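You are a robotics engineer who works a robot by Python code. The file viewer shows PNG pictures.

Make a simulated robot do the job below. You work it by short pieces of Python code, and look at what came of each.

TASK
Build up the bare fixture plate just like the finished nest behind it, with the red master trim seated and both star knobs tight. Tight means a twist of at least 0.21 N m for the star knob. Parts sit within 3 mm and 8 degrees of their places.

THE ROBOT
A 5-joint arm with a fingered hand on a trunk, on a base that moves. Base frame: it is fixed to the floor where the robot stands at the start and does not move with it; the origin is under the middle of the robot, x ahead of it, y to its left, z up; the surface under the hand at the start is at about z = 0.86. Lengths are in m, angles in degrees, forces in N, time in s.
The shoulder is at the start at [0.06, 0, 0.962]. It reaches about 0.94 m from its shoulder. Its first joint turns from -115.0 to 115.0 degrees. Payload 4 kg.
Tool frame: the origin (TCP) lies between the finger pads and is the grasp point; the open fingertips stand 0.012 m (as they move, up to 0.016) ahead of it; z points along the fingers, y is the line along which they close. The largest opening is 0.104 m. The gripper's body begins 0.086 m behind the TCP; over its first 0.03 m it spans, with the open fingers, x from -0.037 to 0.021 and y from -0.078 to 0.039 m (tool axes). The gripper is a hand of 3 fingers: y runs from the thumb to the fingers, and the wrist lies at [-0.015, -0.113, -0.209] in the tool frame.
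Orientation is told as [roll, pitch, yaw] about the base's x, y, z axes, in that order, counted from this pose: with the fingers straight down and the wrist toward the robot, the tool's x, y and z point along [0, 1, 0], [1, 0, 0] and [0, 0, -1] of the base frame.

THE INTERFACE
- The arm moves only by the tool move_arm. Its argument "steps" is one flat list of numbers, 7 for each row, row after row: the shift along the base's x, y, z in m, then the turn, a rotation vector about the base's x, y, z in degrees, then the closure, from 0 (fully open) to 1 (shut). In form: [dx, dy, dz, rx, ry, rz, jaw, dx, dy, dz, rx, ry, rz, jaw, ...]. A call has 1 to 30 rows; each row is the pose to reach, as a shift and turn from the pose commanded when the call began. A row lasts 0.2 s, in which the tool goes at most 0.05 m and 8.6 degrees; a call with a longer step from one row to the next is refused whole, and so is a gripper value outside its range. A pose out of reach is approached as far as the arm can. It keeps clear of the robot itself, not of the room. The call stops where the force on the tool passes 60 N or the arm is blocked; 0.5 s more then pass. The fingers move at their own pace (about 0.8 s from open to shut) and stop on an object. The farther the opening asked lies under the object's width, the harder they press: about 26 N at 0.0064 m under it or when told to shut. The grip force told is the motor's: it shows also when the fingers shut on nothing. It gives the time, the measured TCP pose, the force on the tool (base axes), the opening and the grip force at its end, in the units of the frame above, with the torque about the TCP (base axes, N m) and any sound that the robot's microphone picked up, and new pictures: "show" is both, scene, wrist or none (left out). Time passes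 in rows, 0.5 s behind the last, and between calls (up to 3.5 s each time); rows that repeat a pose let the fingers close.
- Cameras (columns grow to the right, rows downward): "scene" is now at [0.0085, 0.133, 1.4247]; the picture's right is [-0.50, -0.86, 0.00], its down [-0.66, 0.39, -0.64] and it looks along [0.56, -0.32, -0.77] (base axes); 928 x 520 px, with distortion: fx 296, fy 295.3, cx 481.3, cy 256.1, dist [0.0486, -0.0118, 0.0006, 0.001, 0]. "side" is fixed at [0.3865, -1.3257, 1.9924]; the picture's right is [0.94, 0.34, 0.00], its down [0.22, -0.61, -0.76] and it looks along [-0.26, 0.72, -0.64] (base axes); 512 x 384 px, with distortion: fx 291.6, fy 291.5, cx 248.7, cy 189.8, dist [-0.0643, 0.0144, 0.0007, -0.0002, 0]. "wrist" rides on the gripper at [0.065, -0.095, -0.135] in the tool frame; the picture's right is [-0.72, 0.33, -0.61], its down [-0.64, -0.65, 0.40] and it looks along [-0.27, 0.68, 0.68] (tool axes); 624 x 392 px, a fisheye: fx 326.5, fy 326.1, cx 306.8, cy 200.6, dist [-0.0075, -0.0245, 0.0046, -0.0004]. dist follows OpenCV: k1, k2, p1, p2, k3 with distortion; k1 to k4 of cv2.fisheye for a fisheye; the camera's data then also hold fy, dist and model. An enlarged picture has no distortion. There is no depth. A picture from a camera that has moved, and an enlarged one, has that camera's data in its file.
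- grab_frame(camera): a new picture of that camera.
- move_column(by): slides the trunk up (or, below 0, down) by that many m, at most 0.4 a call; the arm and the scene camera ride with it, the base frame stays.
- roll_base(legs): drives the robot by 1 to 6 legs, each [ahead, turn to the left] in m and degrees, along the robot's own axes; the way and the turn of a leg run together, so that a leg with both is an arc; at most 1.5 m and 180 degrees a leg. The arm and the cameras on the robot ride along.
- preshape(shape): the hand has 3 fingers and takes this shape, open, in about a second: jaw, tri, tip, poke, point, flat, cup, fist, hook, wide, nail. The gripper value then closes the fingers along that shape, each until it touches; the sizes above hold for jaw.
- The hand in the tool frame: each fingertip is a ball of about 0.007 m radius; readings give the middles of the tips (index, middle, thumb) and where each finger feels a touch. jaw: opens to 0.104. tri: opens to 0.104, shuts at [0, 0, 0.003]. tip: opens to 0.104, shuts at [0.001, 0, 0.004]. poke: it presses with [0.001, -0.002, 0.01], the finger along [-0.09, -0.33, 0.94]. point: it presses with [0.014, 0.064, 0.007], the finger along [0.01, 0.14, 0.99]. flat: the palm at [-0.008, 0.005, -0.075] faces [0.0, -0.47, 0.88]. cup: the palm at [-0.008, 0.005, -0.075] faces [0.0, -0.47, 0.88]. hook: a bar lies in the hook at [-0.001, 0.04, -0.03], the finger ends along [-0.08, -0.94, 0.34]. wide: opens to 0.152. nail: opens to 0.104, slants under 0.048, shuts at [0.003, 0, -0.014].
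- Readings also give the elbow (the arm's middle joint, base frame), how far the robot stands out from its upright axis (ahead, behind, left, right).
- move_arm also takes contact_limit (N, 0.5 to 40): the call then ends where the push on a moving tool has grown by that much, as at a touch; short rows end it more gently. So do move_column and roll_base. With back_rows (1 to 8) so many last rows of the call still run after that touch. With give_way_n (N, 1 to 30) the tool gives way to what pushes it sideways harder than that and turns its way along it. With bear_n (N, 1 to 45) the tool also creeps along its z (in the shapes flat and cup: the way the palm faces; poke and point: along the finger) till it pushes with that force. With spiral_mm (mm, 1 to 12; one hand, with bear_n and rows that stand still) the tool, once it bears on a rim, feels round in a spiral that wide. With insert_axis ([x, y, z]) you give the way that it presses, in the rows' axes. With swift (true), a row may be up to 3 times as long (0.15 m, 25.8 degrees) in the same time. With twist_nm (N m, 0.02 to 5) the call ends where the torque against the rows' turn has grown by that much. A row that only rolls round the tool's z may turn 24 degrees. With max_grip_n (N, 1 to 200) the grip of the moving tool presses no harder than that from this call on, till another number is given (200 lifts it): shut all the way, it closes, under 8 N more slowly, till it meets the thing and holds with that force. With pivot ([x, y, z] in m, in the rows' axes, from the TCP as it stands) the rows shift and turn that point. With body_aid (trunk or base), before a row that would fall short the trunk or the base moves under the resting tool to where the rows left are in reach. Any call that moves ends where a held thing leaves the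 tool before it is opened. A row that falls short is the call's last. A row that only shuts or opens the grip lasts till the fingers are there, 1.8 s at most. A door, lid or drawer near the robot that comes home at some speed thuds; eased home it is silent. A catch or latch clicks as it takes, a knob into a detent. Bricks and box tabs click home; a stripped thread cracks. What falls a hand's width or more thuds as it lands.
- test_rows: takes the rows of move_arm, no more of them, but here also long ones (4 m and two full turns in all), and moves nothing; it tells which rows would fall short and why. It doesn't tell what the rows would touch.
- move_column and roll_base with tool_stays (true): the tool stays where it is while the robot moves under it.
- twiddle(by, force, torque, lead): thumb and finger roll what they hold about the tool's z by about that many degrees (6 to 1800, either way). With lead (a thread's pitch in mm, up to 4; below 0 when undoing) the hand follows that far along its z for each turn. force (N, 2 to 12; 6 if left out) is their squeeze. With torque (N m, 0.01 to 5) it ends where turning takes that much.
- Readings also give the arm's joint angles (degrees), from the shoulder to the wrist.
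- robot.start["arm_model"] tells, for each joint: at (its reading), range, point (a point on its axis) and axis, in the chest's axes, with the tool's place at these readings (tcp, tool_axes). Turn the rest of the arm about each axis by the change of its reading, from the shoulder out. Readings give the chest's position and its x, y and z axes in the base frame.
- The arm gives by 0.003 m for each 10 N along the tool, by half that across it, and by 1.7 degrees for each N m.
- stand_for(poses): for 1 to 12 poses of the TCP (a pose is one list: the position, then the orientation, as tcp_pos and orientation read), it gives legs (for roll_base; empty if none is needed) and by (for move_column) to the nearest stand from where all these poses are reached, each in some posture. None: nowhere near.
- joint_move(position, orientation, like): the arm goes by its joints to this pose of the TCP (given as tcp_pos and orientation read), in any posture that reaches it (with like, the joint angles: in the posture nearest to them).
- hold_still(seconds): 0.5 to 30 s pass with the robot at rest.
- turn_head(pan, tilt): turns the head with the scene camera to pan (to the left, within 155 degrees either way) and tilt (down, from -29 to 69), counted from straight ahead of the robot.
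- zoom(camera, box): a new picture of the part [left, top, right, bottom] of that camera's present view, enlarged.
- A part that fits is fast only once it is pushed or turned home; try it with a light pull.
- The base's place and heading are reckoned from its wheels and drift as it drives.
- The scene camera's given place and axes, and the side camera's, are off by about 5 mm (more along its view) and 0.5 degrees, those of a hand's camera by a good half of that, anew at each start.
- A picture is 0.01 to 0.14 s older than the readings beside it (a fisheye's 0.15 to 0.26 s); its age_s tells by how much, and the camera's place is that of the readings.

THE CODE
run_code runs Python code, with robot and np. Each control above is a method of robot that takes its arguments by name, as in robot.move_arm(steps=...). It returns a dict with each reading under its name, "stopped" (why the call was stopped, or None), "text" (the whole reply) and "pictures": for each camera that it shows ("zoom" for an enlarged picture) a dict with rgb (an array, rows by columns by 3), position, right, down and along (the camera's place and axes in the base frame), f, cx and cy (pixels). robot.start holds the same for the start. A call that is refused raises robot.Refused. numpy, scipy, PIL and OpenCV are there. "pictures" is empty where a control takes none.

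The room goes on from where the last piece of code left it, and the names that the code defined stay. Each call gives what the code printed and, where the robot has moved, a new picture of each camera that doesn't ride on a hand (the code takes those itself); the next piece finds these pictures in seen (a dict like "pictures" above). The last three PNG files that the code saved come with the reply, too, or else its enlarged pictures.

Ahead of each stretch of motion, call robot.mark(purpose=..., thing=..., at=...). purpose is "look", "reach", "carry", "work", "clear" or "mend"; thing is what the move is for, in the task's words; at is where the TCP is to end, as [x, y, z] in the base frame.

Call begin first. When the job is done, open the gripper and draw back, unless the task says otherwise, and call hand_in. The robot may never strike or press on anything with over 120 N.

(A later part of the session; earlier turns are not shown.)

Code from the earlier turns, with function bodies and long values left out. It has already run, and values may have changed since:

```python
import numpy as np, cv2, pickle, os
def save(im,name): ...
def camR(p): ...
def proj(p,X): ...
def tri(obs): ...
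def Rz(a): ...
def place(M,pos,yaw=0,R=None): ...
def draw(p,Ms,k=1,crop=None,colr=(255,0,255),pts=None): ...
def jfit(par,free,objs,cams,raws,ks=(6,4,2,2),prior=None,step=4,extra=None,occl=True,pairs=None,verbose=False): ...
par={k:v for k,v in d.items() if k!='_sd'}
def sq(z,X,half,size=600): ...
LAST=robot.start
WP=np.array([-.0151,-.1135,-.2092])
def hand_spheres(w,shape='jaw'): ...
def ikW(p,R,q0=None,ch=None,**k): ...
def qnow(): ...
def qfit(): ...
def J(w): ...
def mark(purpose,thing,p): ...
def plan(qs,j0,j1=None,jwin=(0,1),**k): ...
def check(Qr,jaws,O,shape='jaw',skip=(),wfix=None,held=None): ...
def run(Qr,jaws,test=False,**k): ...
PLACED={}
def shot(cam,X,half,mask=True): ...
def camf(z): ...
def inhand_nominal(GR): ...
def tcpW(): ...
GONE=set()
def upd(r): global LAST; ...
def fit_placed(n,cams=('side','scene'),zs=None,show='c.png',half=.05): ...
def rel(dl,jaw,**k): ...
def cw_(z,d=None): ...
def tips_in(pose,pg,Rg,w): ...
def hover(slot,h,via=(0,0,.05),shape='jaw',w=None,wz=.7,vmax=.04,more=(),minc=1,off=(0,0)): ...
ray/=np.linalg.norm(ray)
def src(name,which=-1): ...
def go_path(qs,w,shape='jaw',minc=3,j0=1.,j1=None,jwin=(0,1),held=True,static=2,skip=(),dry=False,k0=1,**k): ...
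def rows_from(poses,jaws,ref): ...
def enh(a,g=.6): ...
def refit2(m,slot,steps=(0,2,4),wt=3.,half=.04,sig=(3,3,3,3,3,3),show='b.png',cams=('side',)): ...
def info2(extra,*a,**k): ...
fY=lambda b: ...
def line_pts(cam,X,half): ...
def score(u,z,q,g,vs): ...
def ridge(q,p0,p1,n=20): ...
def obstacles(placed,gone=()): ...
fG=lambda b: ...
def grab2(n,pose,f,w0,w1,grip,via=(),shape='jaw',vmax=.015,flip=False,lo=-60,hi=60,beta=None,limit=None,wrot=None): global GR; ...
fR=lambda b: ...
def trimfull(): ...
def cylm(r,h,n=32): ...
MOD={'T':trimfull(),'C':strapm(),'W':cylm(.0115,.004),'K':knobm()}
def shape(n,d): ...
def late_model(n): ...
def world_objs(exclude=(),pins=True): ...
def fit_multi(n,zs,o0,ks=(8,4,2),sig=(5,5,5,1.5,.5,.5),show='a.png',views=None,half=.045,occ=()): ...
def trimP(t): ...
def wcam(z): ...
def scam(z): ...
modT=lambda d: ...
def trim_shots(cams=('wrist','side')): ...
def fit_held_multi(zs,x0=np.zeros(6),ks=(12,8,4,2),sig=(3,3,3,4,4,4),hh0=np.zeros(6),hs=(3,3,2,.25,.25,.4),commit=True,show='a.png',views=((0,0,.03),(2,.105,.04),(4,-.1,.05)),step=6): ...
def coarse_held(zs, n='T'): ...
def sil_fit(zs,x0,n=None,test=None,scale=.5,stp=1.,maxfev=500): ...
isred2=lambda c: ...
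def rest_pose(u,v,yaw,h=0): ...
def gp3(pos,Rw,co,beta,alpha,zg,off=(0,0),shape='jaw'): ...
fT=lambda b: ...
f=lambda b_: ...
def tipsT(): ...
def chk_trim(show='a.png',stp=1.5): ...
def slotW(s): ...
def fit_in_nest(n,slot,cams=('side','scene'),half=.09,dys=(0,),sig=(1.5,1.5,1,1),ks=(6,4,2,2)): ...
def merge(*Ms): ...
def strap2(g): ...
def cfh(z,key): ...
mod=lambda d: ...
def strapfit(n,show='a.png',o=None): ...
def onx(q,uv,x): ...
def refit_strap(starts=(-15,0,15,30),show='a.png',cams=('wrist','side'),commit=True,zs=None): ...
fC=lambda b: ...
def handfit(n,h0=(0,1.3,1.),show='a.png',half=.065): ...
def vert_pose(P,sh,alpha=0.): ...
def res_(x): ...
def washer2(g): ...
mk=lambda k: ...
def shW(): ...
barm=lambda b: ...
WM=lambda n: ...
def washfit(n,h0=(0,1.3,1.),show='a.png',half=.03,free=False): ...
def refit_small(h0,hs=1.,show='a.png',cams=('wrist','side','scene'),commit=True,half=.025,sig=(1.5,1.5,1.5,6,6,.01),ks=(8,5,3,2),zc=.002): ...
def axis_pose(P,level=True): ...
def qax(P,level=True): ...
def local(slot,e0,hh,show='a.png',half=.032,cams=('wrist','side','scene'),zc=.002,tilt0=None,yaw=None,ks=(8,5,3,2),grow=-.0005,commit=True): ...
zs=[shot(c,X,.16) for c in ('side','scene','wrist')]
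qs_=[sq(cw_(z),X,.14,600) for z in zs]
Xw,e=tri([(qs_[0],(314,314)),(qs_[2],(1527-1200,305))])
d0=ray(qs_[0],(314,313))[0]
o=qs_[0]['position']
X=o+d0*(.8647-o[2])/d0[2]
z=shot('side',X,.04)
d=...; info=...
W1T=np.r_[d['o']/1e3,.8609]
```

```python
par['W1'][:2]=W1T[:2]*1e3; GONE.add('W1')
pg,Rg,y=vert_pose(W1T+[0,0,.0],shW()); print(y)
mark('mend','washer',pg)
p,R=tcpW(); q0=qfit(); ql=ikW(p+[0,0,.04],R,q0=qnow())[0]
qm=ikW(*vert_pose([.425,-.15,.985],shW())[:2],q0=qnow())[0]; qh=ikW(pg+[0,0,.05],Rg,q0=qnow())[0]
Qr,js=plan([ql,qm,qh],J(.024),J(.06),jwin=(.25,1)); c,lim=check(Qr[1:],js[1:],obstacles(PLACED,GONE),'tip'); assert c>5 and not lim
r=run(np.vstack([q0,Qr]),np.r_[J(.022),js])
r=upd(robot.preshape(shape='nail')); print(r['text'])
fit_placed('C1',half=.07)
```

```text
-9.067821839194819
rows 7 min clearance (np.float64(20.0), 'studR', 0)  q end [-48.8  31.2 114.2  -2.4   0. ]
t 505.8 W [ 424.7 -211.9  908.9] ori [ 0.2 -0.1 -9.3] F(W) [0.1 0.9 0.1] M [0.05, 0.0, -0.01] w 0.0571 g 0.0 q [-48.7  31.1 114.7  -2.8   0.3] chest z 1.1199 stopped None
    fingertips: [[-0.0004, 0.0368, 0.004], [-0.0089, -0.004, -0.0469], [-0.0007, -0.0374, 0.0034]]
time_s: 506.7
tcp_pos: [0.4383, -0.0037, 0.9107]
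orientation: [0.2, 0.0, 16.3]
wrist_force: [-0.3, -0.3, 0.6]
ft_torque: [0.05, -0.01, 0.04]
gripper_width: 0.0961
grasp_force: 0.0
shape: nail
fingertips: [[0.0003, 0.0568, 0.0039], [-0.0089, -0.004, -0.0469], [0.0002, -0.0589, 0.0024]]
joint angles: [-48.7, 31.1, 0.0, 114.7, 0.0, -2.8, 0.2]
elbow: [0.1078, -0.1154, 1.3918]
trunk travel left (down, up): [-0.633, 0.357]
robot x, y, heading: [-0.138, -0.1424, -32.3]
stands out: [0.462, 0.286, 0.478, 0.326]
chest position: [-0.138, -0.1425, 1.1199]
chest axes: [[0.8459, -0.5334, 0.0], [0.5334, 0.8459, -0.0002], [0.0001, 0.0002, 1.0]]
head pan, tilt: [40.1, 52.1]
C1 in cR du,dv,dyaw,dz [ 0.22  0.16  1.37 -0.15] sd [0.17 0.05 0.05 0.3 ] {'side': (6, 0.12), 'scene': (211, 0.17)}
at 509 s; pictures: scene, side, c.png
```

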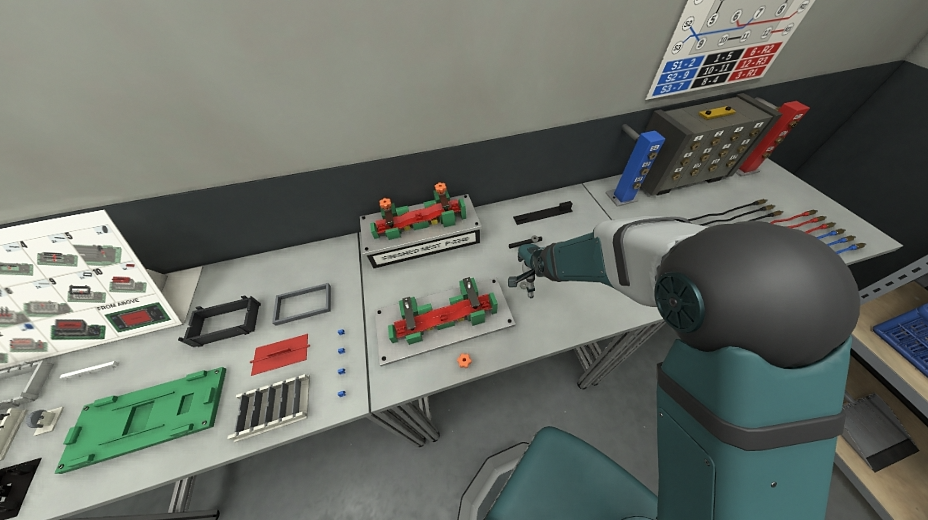

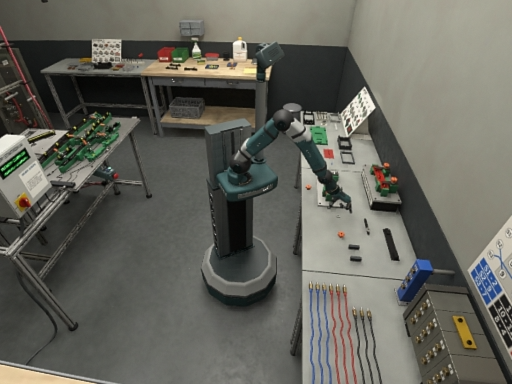

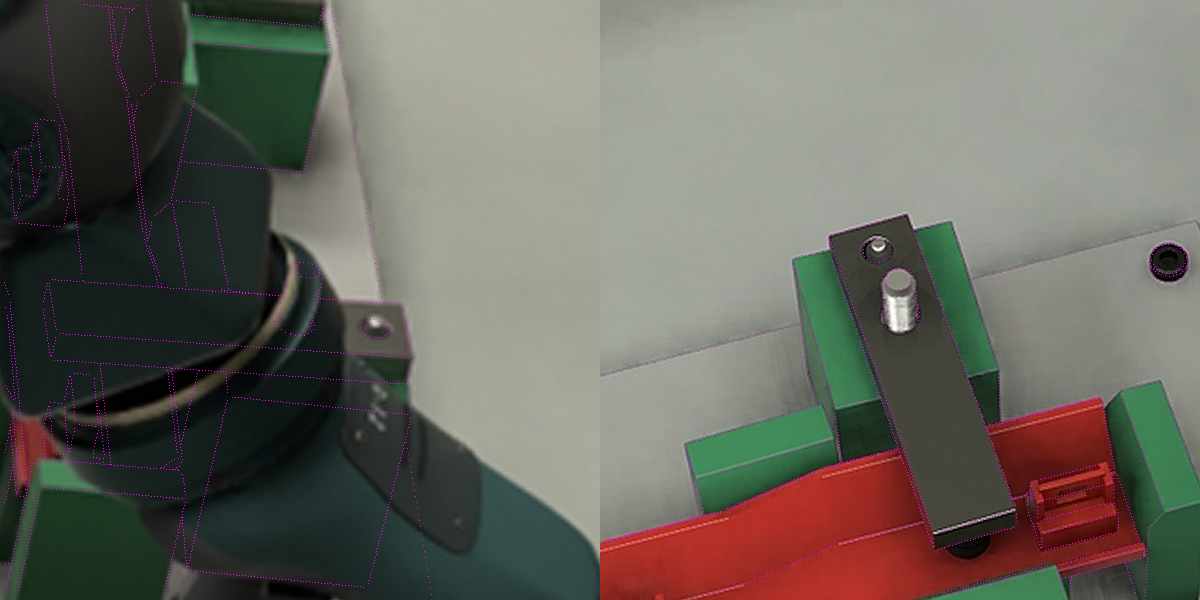

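```python
r=rel([(0,0,-6,J(.075)),(-.5,-.3,-16,J(.05)),(-1,-.6,-25,J(.034)),(-1,-.6,-30,J(.034)),(-1,-.6,-30,J(.034)),(-1,-.6,-30,J(.034))],1.)
def lookhand(X,half=.035,show='a.png',Ms=(),hw=(1,1.7,.5)):
    zs=[z for z in (shot(c,X,half*1.2) for c in ('wrist','side','scene')) if z is not None]
    dd={'hw':np.array(hw,float)}
    save(np.hstack([draw(sq(cfh(z,'hw')(dd),X,half,600),list(Ms)) if len(Ms) else sq(cw_(z),X,half,600)['rgb'] for z in zs]),show); return zs
zs=lookhand(W1T+[0,0,.016],Ms=[place(MOD['W'],W1T)])
```

```text
t 512.3 W [ 424.6 -211.3  880.5] ori [ 0.3 -0.1 -9.3] F(W) [-0.4  0.8  0.6] M [0.0, 0.01, 0.02] w 0.0351 g 0.0 q [-48.9  35.1 114.4  -6.6   0.4] chest z 1.1199 stopped None
    mean force: [0.03, 0.09, 0.12] | fingertips: [[0.0026, 0.023, -0.0142], [-0.0095, -0.0043, -0.0494], [0.0013, -0.025, -0.0145]]
at 512 s; pictures: scene, side, a.png
```

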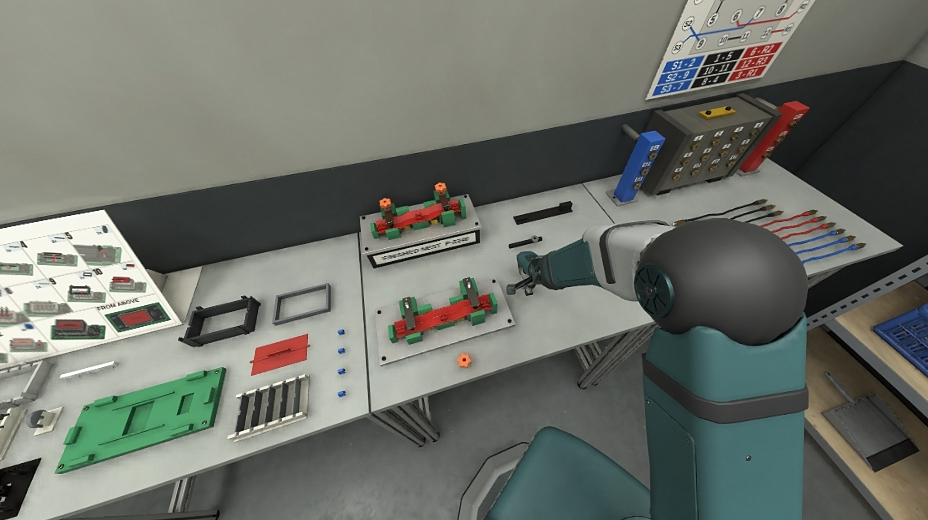

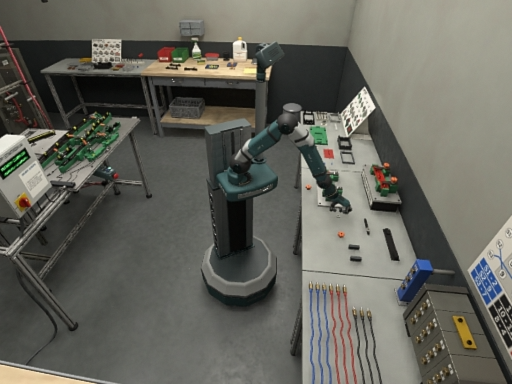

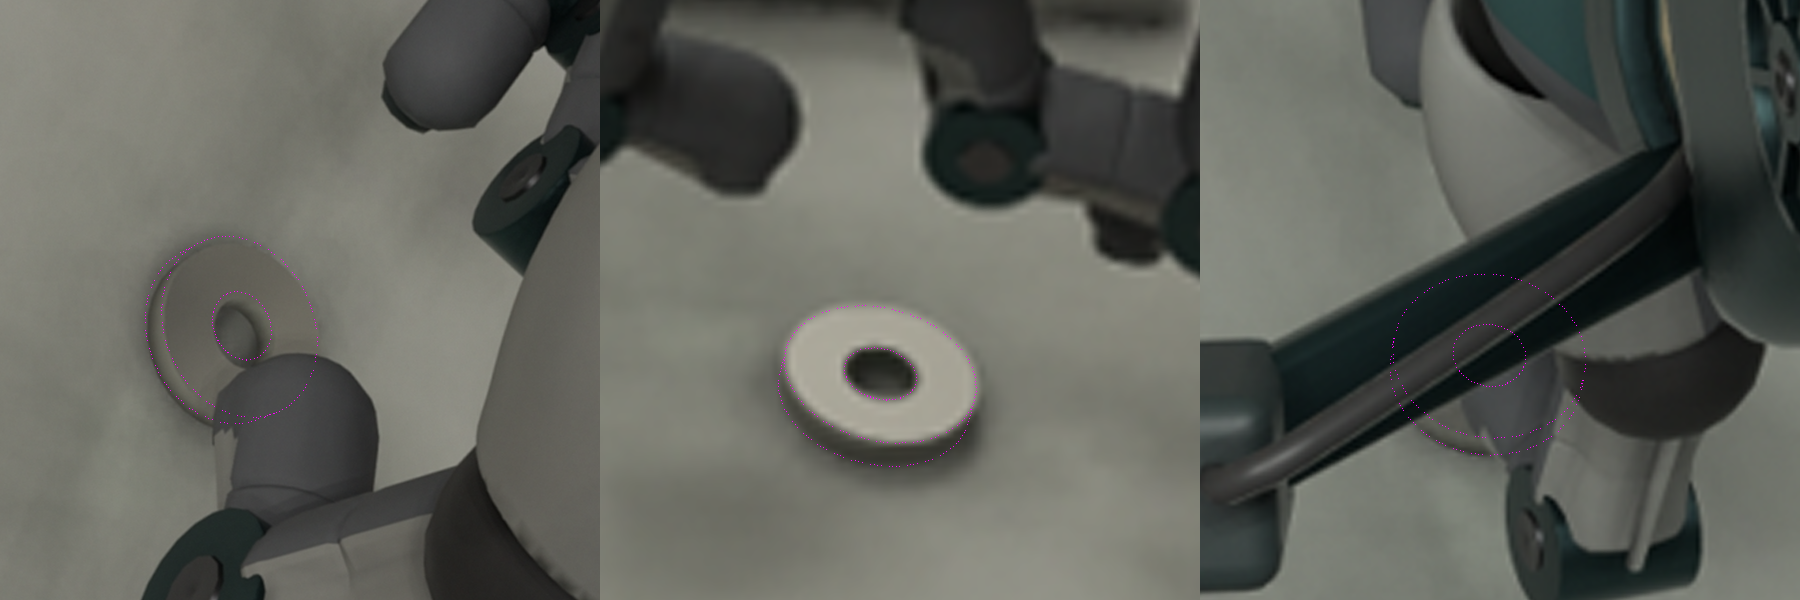

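```python
def offs_to(M,X,h0=(1,1.7,.5),test=None,half=.03,show='a.png',extra=()):
    z=shot('wrist',X,half,mask=False); z['mask']=tipmask(z); h0=np.array(h0,float)
    d,info=jfit({**par,'hw':h0.copy()},['hw'],{'o':(lambda d:M,test)},[cfh(z,'hw')],[z],ks=(14,8,4,2),step=3,prior=lambda d:(d['hw']-h0)*.7)
    p,R=tcpW(); T=np.array(LAST['fingertips'])[[0,2]]; Tw=p+d['hw']/1e3+T@R.T; yaw=np.degrees(np.arctan2(R[1,1],R[0,1]))
    print('hw',d['hw'].round(2),info,'tips',((Tw-X)@Rz(yaw)*1e3).round(1),'middle (W)',((Tw.mean(0)-X)*1e3).round(2))
    zo=shot('side',(X+Tw.mean(0))/2,.06); qo=sq(cw_(zo),(X+Tw.mean(0))/2,.04,700); tb=[place(cylm(.007,.00001),t,R=np.linalg.inv(camR(qo))) for t in Tw]
    save(np.hstack([draw(sq(cfh(z,'hw')(d),X,half,700),[M]),draw(qo,[M]+tb)]),show); return d,Tw.mean(0)-X
def tipmask(z,r=.0095):
    q=cw_(z); p,R=tcpW(); T=np.array(LAST['fingertips'])[[0,2]]; h,w=z['rgb'].shape[:2]; m_=np.ones((h,w),np.uint8)
    for t,sg in zip(T,(1,-1)):
        for s_ in np.linspace(0,.025,8):
            c=p+R@(t+s_*np.array([0,sg*.95,-.3])); u=proj(q,c)[0]; cv2.circle(m_,(int(u[0]),int(u[1])),int(q['f']*r/np.linalg.norm(c-q['position'])),0,-1)
    return m_>0
dW,off=offs_to(place(MOD['W'],W1T),W1T)
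```

```text
hw [ 2.55  1.67 -0.82] {(0, 'o'): (189, 0.48)} tips [[ 24.7   4.6  33. ]
 [-23.3   3.3  33.3]] middle (W) [ 1.36  3.79 33.14]
at 512 s; pictures: a.png
```

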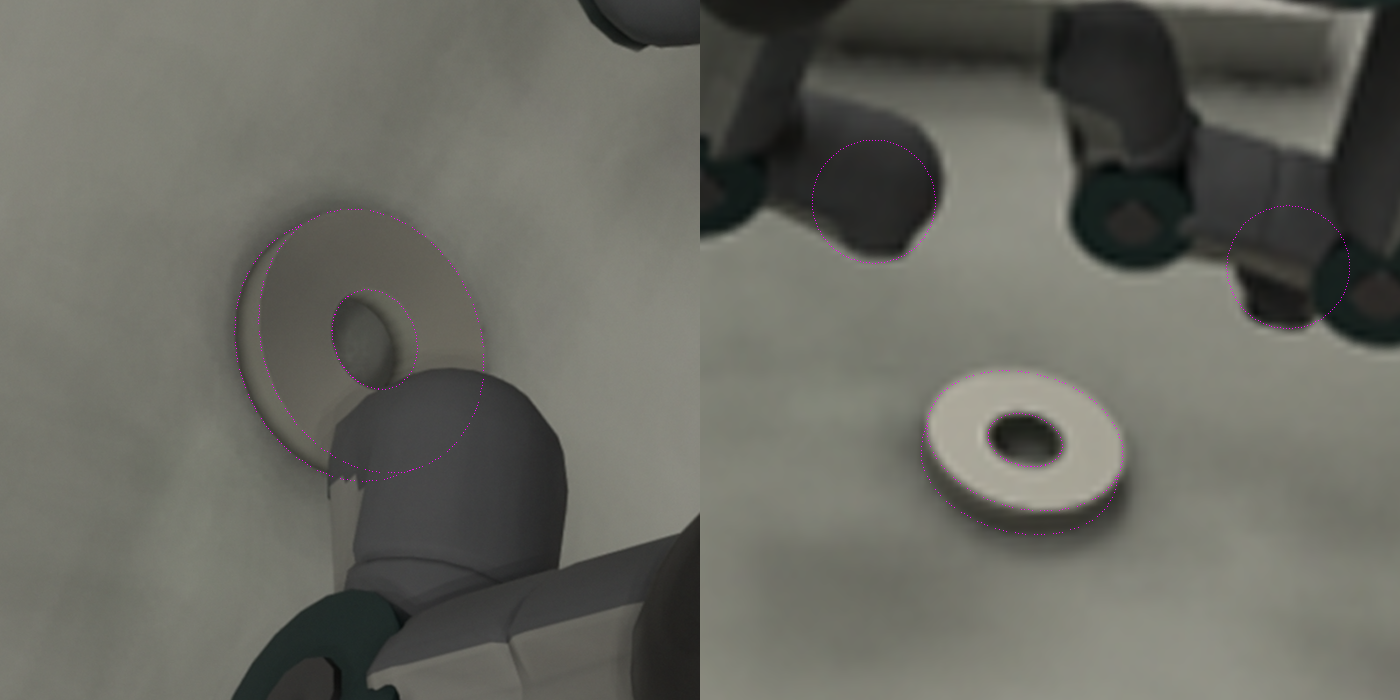

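```python
r=rel([(-.4,-1.5,-5),(-1,-3.2,-13),(-1.2,-3.7,-19),(-1.2,-3.7,-21.5),(-1.2,-3.7,-21.5)],J(.034))
dW,off=offs_to(place(MOD['W'],W1T),W1T,h0=dW['hw'])
```

```text
t 513.5 W [ 422.3 -214.5  858.7] ori [ 0.1 -0.1 -9.3] F(W) [0.7 0.  0.1] M [0.03, -0.01, 0.01] w 0.0336 g 0.0 q [-48.6  37.9 114.5  -9.4   0.1] chest z 1.1199 stopped None
    fingertips: [[0.002, 0.0239, -0.0143], [-0.0088, -0.0042, -0.0474], [-0.0001, -0.0254, -0.0147]]
hw [ 2.79  1.98 -1.23] {(0, 'o'): (263, 0.57)} tips [[ 24.1   0.8  10.9]
 [-25.2  -1.3  11.2]] middle (W) [-0.58 -0.18 11.04]
at 514 s; pictures: scene, side, a.png
```

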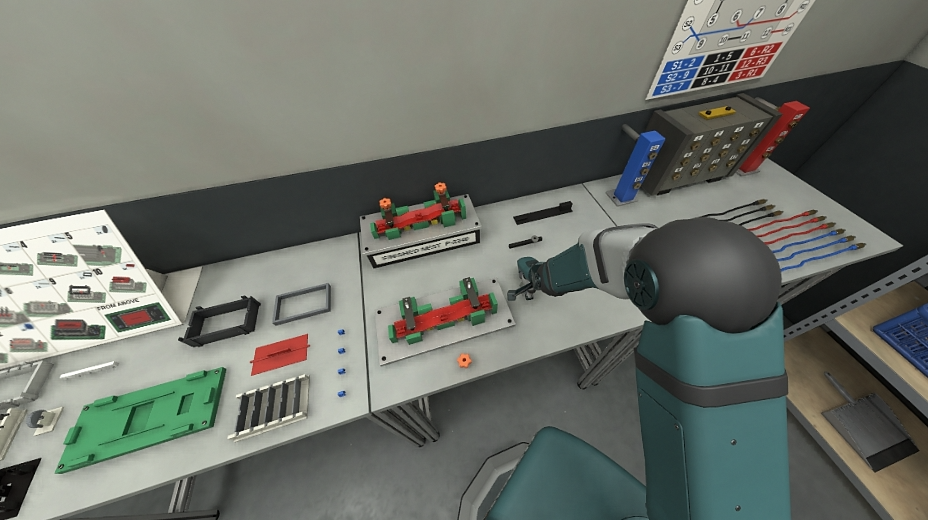

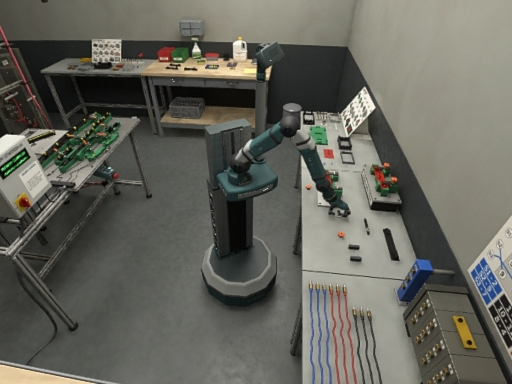

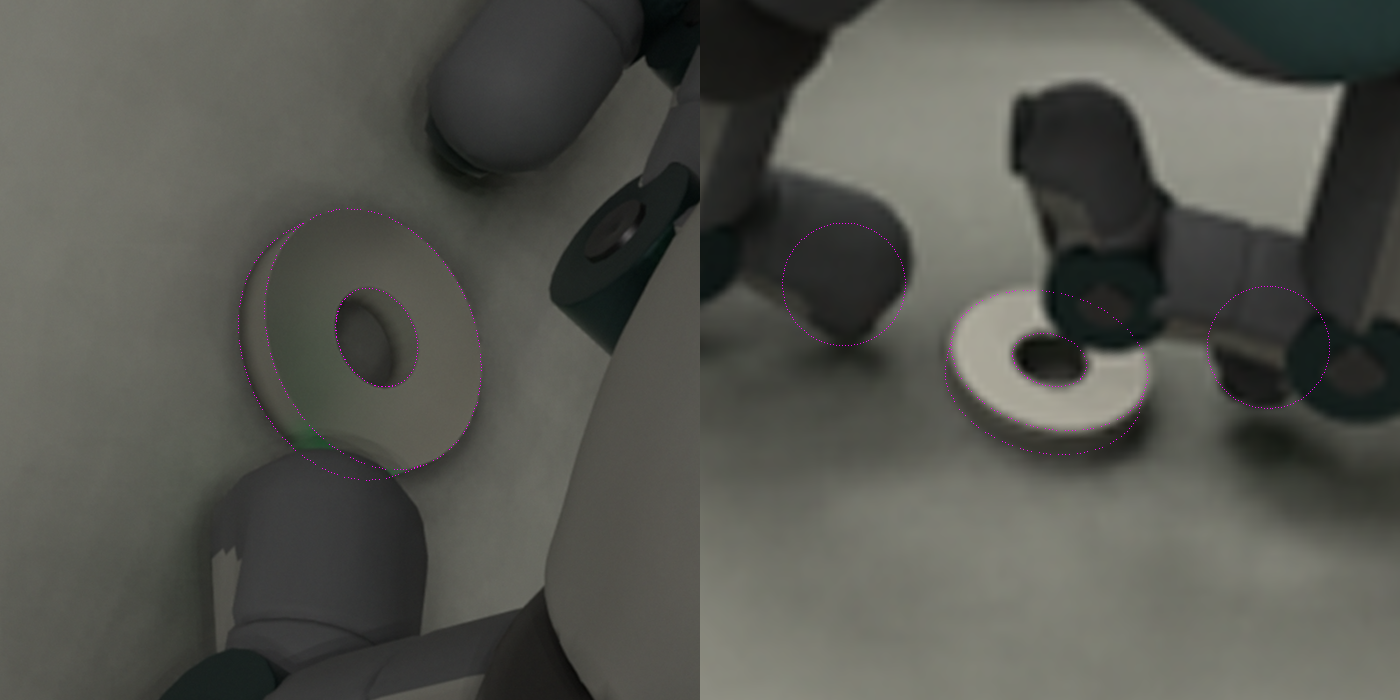

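```python
r=rel([(0,0,0)]*4,J(.034),bear_n=3)
print(r['text'].split('\n')[-1])
r=rel([(0,0,0)]*2,1.,bear_n=3,max_grip_n=5)
print(r['text'])
zs=lookhand(W1T+[0,0,.004],half=.03,Ms=[place(MOD['W'],W1T)],hw=dW['hw'])
```

```text
t 514.6 W [ 422.3 -213.3  854.1] ori [ 0.  -0.  -9.4] F(W) [-0.8 -0.1  0. ] M [0.0, -0.02, 0.02] w 0.0336 g 0.1 q [-48.6  38.5 114.3  -9.9   0.1] chest z 1.1199 stopped None
    mean force: [0.08, -0.17, 0.03] | fingertips: [[0.002, 0.0239, -0.0143], [-0.0088, -0.0042, -0.0474], [-0.0001, -0.0254, -0.0147]]
head pan, tilt: [40.1, 52.1]
t 516.7 W [ 422.3 -213.1  854.2] ori [ 0.1 -0.  -9.3] F(W) [0.3 0.5 3.2] M [-0.01, 0.05, 0.0] w 0.0163 g 5.5 q [-48.7  38.6 114.3 -10.    0.2] chest z 1.1199 stopped None
    mean force: [-0.24, -0.27, 2.77] | fingertips: [[0.0029, 0.0146, -0.0141], [-0.0092, -0.003, -0.056], [0.0022, -0.017, -0.0146]] | touch: [[-0.0004, 0.0097, -0.0084], -, [-0.0006, -0.0124, -0.008]]
time_s: 516.7
tcp_pos: [0.4365, -0.0051, 0.8534]
orientation: [0.1, 0.0, 16.3]
wrist_force: [0.0, 0.6, 3.2]
mean force: [-0.24, -0.27, 2.77]
ft_torque: [-0.01, 0.05, 0.0]
gripper_width: 0.0163
grasp_force: 5.5
shape: nail
fingertips: [[0.0029, 0.0146, -0.0141], [-0.0092, -0.003, -0.056], [0.0022, -0.017, -0.0146]]
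touch: [[-0.0004, 0.0097, -0.0084], -, [-0.0006, -0.0124, -0.008]]
joint angles: [-48.7, 38.6, 0.0, 114.3, 0.0, -10.0, 0.2]
elbow: [0.1453, -0.109, 1.3625]
joints allow a turn about the tool's z of: [0.0, 0.0]
trunk travel left (down, up): [-0.633, 0.357]
robot x, y, heading: [-0.138, -0.1424, -32.3]
stands out: [0.455, 0.286, 0.473, 0.326]
chest position: [-0.1382, -0.1426, 1.1199]
chest axes: [[0.8459, -0.5334, 0.0001], [0.5334, 0.8459, -0.0001], [-0.0001, 0.0001, 1.0]]
head pan, tilt: [40.1, 52.1]
at 517 s; pictures: scene, side, a.png
```

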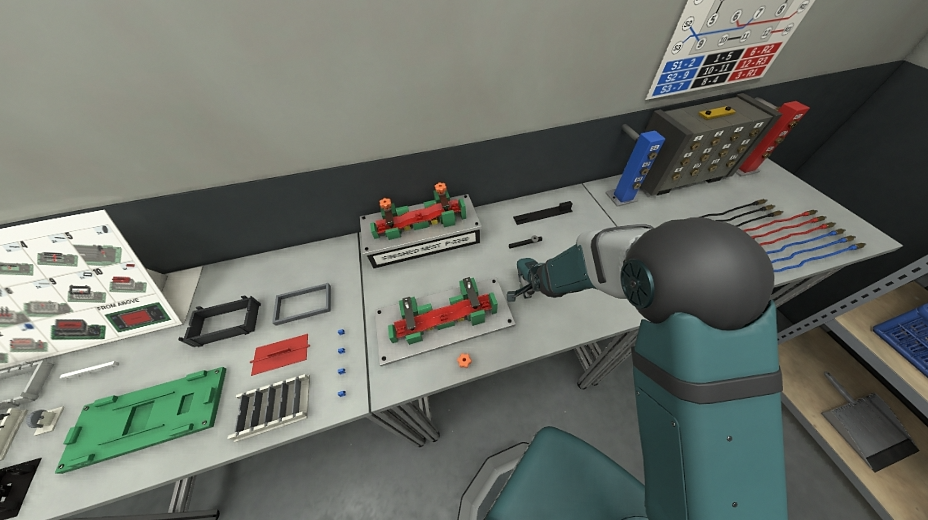

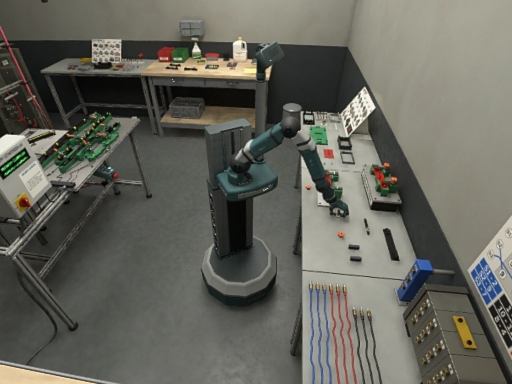

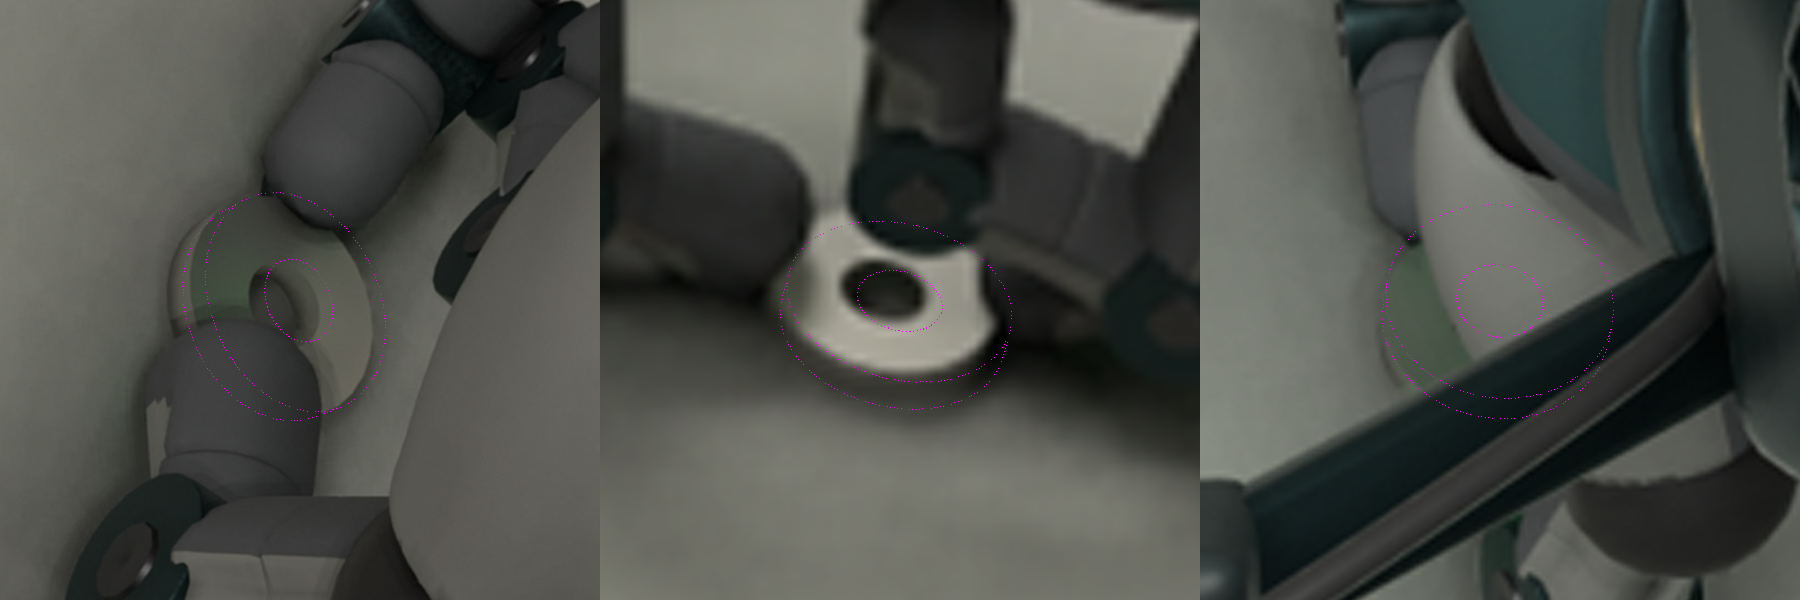

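```python
_hs0=hand_spheres
def hand_spheres(w,shape='jaw'):
    if shape!='nail' and not (shape=='tip' and LAST['shape']=='nail'): return _hs0(w,shape)
    if w>.06: return _hs0(w,'tip')
    a=w/2+.007; ch=[[([.014,.028,-.070],.012),([.009,a+.026,-.042],.0095),([.005,a+.018,-.020],.008),([.0028,a,-.0143],.0072)],
        [([-.017,.028,-.070],.012),([-.017,.033,-.03],.009),([-.013,.002,-.026],.009),([-.009,-.003,-.056],.008)],
        [([.005,-.03,-.085],.02),([.003,-a-.018,-.05],.011),([.002,-a-.022,-.021],.009),([.002,-a-.001,-.0146],.0075)],
        [([.004,.02,-.08],.02),([0,-.05,-.125],.024)],[([-.012,.02,-.08],.02),([-.014,-.05,-.125],.024)],
        [([-.015,-.065,-.145],.042),(WP,.048)],[([.02,-.085,-.145],.02),([.065,-.1,-.14],.022)]]
    C=[];Rr=[]
    for c in ch:
        for (a_,ra),(b_,rb) in zip(c,c[1:]):
            for t in np.linspace(0,1,5): C.append(np.array(a_)*(1-t)+np.array(b_)*t); Rr.append(ra*(1-t)+rb*t)
    return np.array(C),np.array(Rr)
hw=np.array([2.,1.7,0.])
GR=dict(n='W1',pose0=(W1T+[-.0015,.0012,0]-hw/1e3,np.eye(3)),tcp0=tcpW()); GR['t'],GR['R']=inhand_nominal(GR)
d=refit_small(hw,hs=1.,cams=('wrist','side'),ks=(12,8,5,3,2))
```

```text
x [-0.03 -0.37  0.53 -1.05  0.64  0.  ] hw [ 1.9   1.65 -0.08] [(106, 0.43), (3, 0.17)] W pos [ 423.4 -210.6  861.3] axis tilt [0.6 1. ]
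in tool [ 0.73 -0.86 -7.21] [1.2 0.5]
at 517 s; pictures: a.png
```

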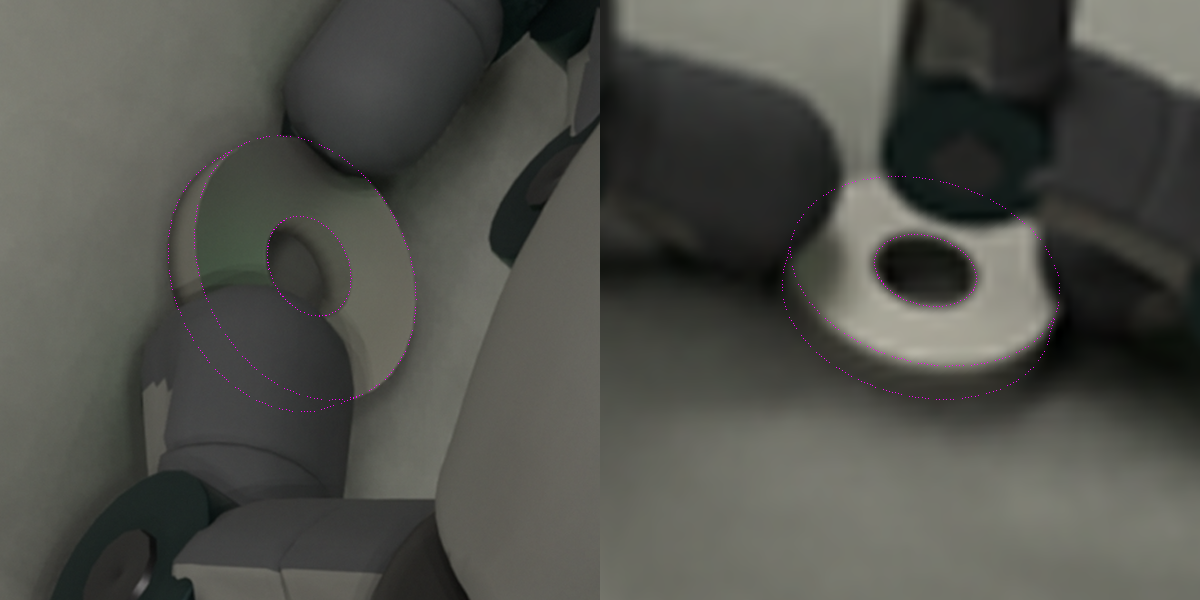

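```python
r=rel([(0,0,z) for z in (4,12,20,28,36)],1.)
print(r['text'])
d=refit_small(hw,hs=1.5,cams=('wrist','side'),ks=(12,8,5,3,2),commit=False)
```

```text
t 518.1 W [ 422.1 -212.6  888.7] ori [ 0.2 -0.1 -9.3] F(W) [ 0.2 -0.3 -0.6] M [0.0, -0.01, 0.0] w 0.0164 g 5.1 q [-48.7  33.8 114.9  -5.8   0.2] chest z 1.1199 stopped None
    fingertips: [[0.003, 0.0142, -0.0146], [-0.0097, -0.0028, -0.0571], [0.0031, -0.0178, -0.0147]] | touch: [[-0.0011, 0.0091, -0.0075], -, [-0.001, -0.0124, -0.0081]]
time_s: 518.1
tcp_pos: [0.4364, -0.0037, 0.8881]
orientation: [0.1, -0.1, 16.3]
wrist_force: [0.3, -0.2, -0.6]
ft_torque: [0.0, -0.01, 0.0]
gripper_width: 0.0164
grasp_force: 5.1
shape: nail
fingertips: [[0.003, 0.0142, -0.0146], [-0.0097, -0.0028, -0.0571], [0.0031, -0.0178, -0.0147]]
touch: [[-0.0011, 0.0091, -0.0075], -, [-0.001, -0.0124, -0.0081]]
joint angles: [-48.7, 33.8, 0.0, 114.9, 0.0, -5.8, 0.2]
elbow: [0.1236, -0.11, 1.3785]
joints allow a turn about the tool's z of: [0.0, 0.0]
trunk travel left (down, up): [-0.633, 0.357]
robot x, y, heading: [-0.138, -0.1424, -32.3]
stands out: [0.455, 0.286, 0.473, 0.326]
chest position: [-0.1382, -0.1425, 1.1199]
chest axes: [[0.8459, -0.5334, 0.0001], [0.5334, 0.8459, -0.0001], [0.0, 0.0001, 1.0]]
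head pan, tilt: [40.1, 52.1]
x [-0.51 -0.16 -0.15 -9.13  0.47  0.  ] hw [2.13 1.76 0.1 ] [(111, 0.39), (4, 0.13)] W pos [ 422.9 -210.5  895.9] axis tilt [ 1.  10.1]
in tool [ 0.17 -1.3  -7.09] [10.3 -0.5]
at 518 s; pictures: scene, side, a.png
```

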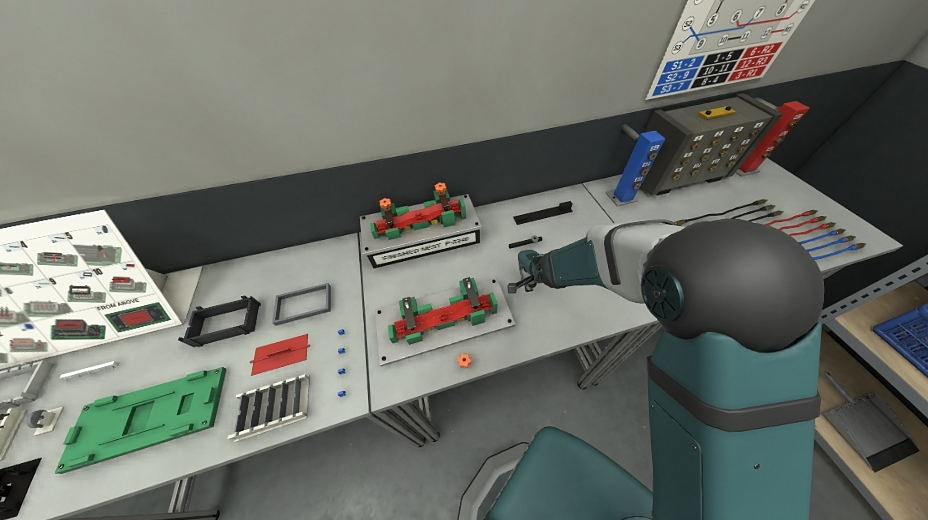

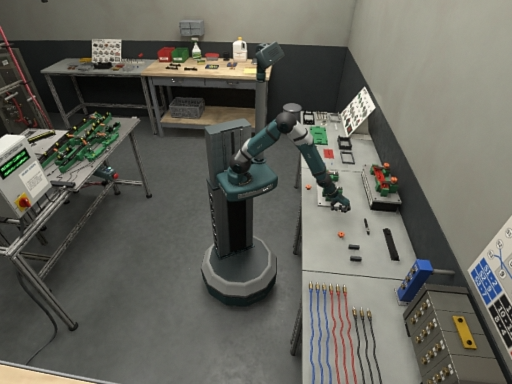

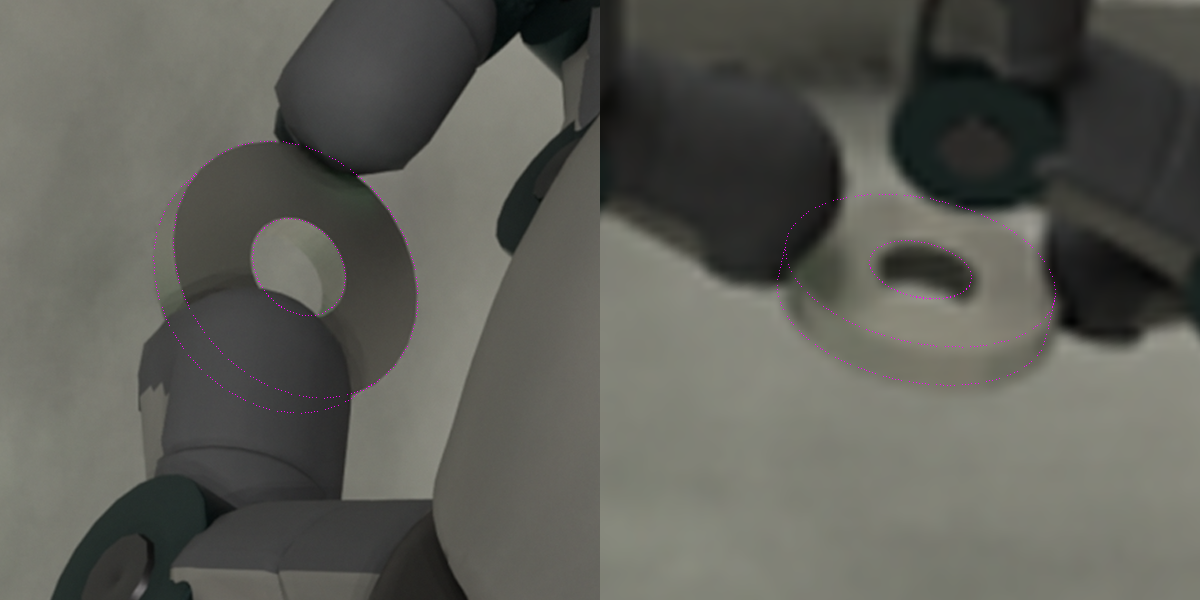

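```python
d=refit_small(hw,hs=1.5,cams=('wrist','side'),ks=(12,8,5,3,2),commit=True,show='b.png')
ps,ys=slotW('wR'); p,R=tcpW()
qs=[ikW(p+[0,.01,.055],R,q0=qnow())[0],qax(ps+[0,-.06,.05]),qax(ps+[-.002,-.005,.04]),qax(ps+[-.002,-.0017,.023])]
print(np.round(qs,1))
mark('carry','washer',axis_pose(ps)[0])
r=go_path(qs,.0165,'nail',vmax=.03,static=1)
dl=local('wR',(0,0,23),(2,1.7,.5),ks=(22,14,8,5,3,2),cams=('wrist','side'))
```

```text
x [-0.51 -0.16 -0.16 -9.18  0.59  0.  ] hw [2.12 1.75 0.1 ] [(111, 0.4), (4, 0.11)] W pos [ 422.9 -210.5  895.9] axis tilt [ 1.1 10.1]
in tool [ 0.17 -1.3  -7.08] [10.3 -0.4]
[[-49.5  26.6 114.9   1.4   0.9]
 [-57.9  22.4 115.3   4.4  17.1]
 [-63.6  24.  114.9   3.2  17.1]
 [-64.   26.1 115.2   0.9  17.1]]
rows 9 min clearance (np.float64(7.5), 'held-studR', 8)  q end [-64.   26.1 115.2   0.9  17.1]
t 520.6 W [425.1 -58.1 952.2] ori [10.2  0.6 -7.4] F(W) [0.  0.  0.5] M [0.04, 0.01, -0.01] w 0.0159 g 4.4 q [-63.9  25.7 115.4   1.3  16.8] chest z 1.1199 stopped None
    fingertips: [[0.0033, 0.014, -0.013], [-0.0097, -0.0028, -0.0571], [0.0015, -0.0164, -0.0149]] | touch: [[-0.0016, 0.009, -0.008], -, [-0.0018, -0.0122, -0.0069]]
{'wr:studR': (11, 0.26), 'wr:R1': (176, 0.29), 'wr:C1': (333, 0.69), 'wr:held': (143, 0.42), 'si:studR': (9, 0.18), 'si:R1': (64, 0.13), 'si:C1': (120, 0.17), 'si:held': (12, 0.22)}
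LOCAL offset [-0.61 -2.19 24.61] sd [0.12 0.06 0.17] tilt [-0.2  1.3] cams [array([ 2.06,  2.57, -0.14]), array([-0.16,  0.21,  0.21]), array([0., 0., 0.])]
at 521 s; pictures: scene, side, b.png, a.png
```

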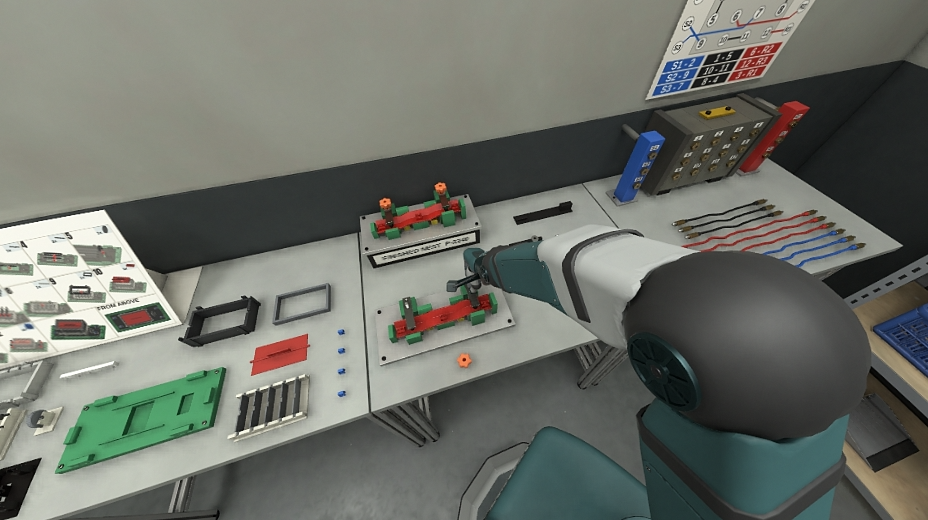

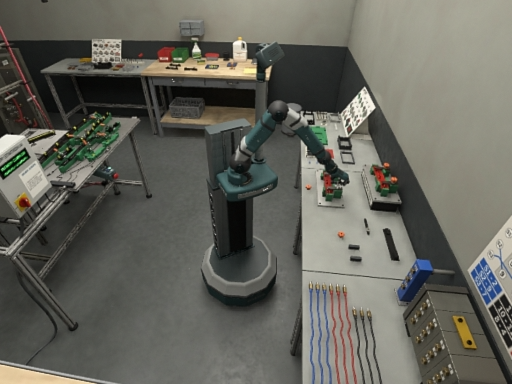

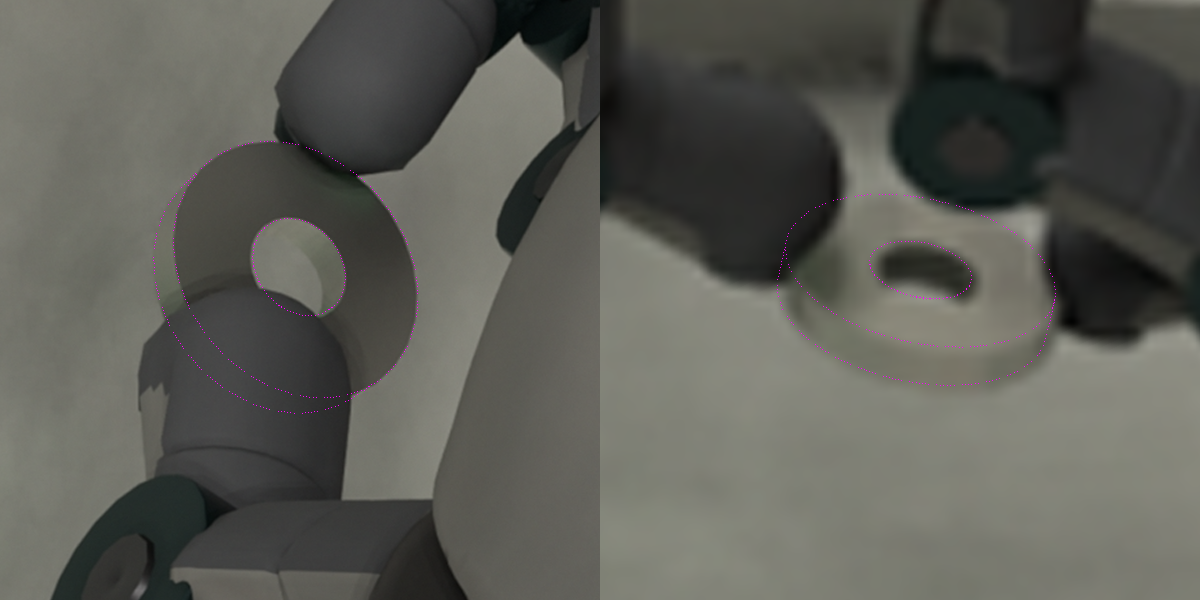

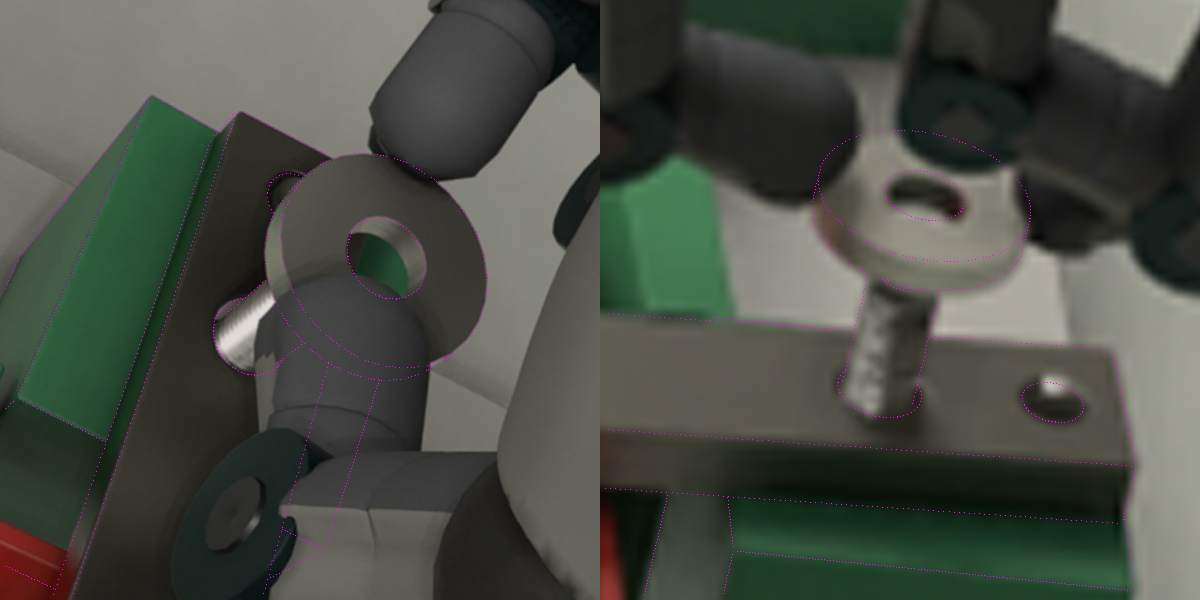

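```python
r=rel([(.4,1.4,-3),(.6,2.1,-6.2)],1.)
dl=local('wR',(0,0,18.4),dl['cwrist_'],ks=(16,8,5,3,2),cams=('wrist','side'))
```

```text
t 521.2 W [426.3 -54.3 942.9] ori [10.3  0.7 -7.1] F(W) [0.3 0.1 0.7] M [-0.01, 0.0, 0.0] w 0.0156 g 4.8 q [-64.2  26.8 115.2   0.5  17. ] chest z 1.1199 stopped None
    fingertips: [[0.0026, 0.0149, -0.0129], [-0.0097, -0.0028, -0.0571], [0.0015, -0.0164, -0.0149]] | touch: [[-0.002, 0.0099, -0.0072], -, [-0.0022, -0.0122, -0.0082]]
{'wr:studR': (4, 0.96), 'wr:R1': (188, 0.3), 'wr:C1': (311, 0.58), 'wr:held': (146, 0.42), 'si:studR': (4, 0.33), 'si:R1': (63, 0.16), 'si:C1': (113, 0.2), 'si:held': (14, 0.45)}
LOCAL offset [ 1.78 -0.76 16.76] sd [0.13 0.06 0.18] tilt [2.1 2.3] cams [array([1.49, 1.48, 3.72]), array([-0.14,  0.21,  0.2 ]), array([0., 0., 0.])]
at 521 s; pictures: scene, side, a.png
```

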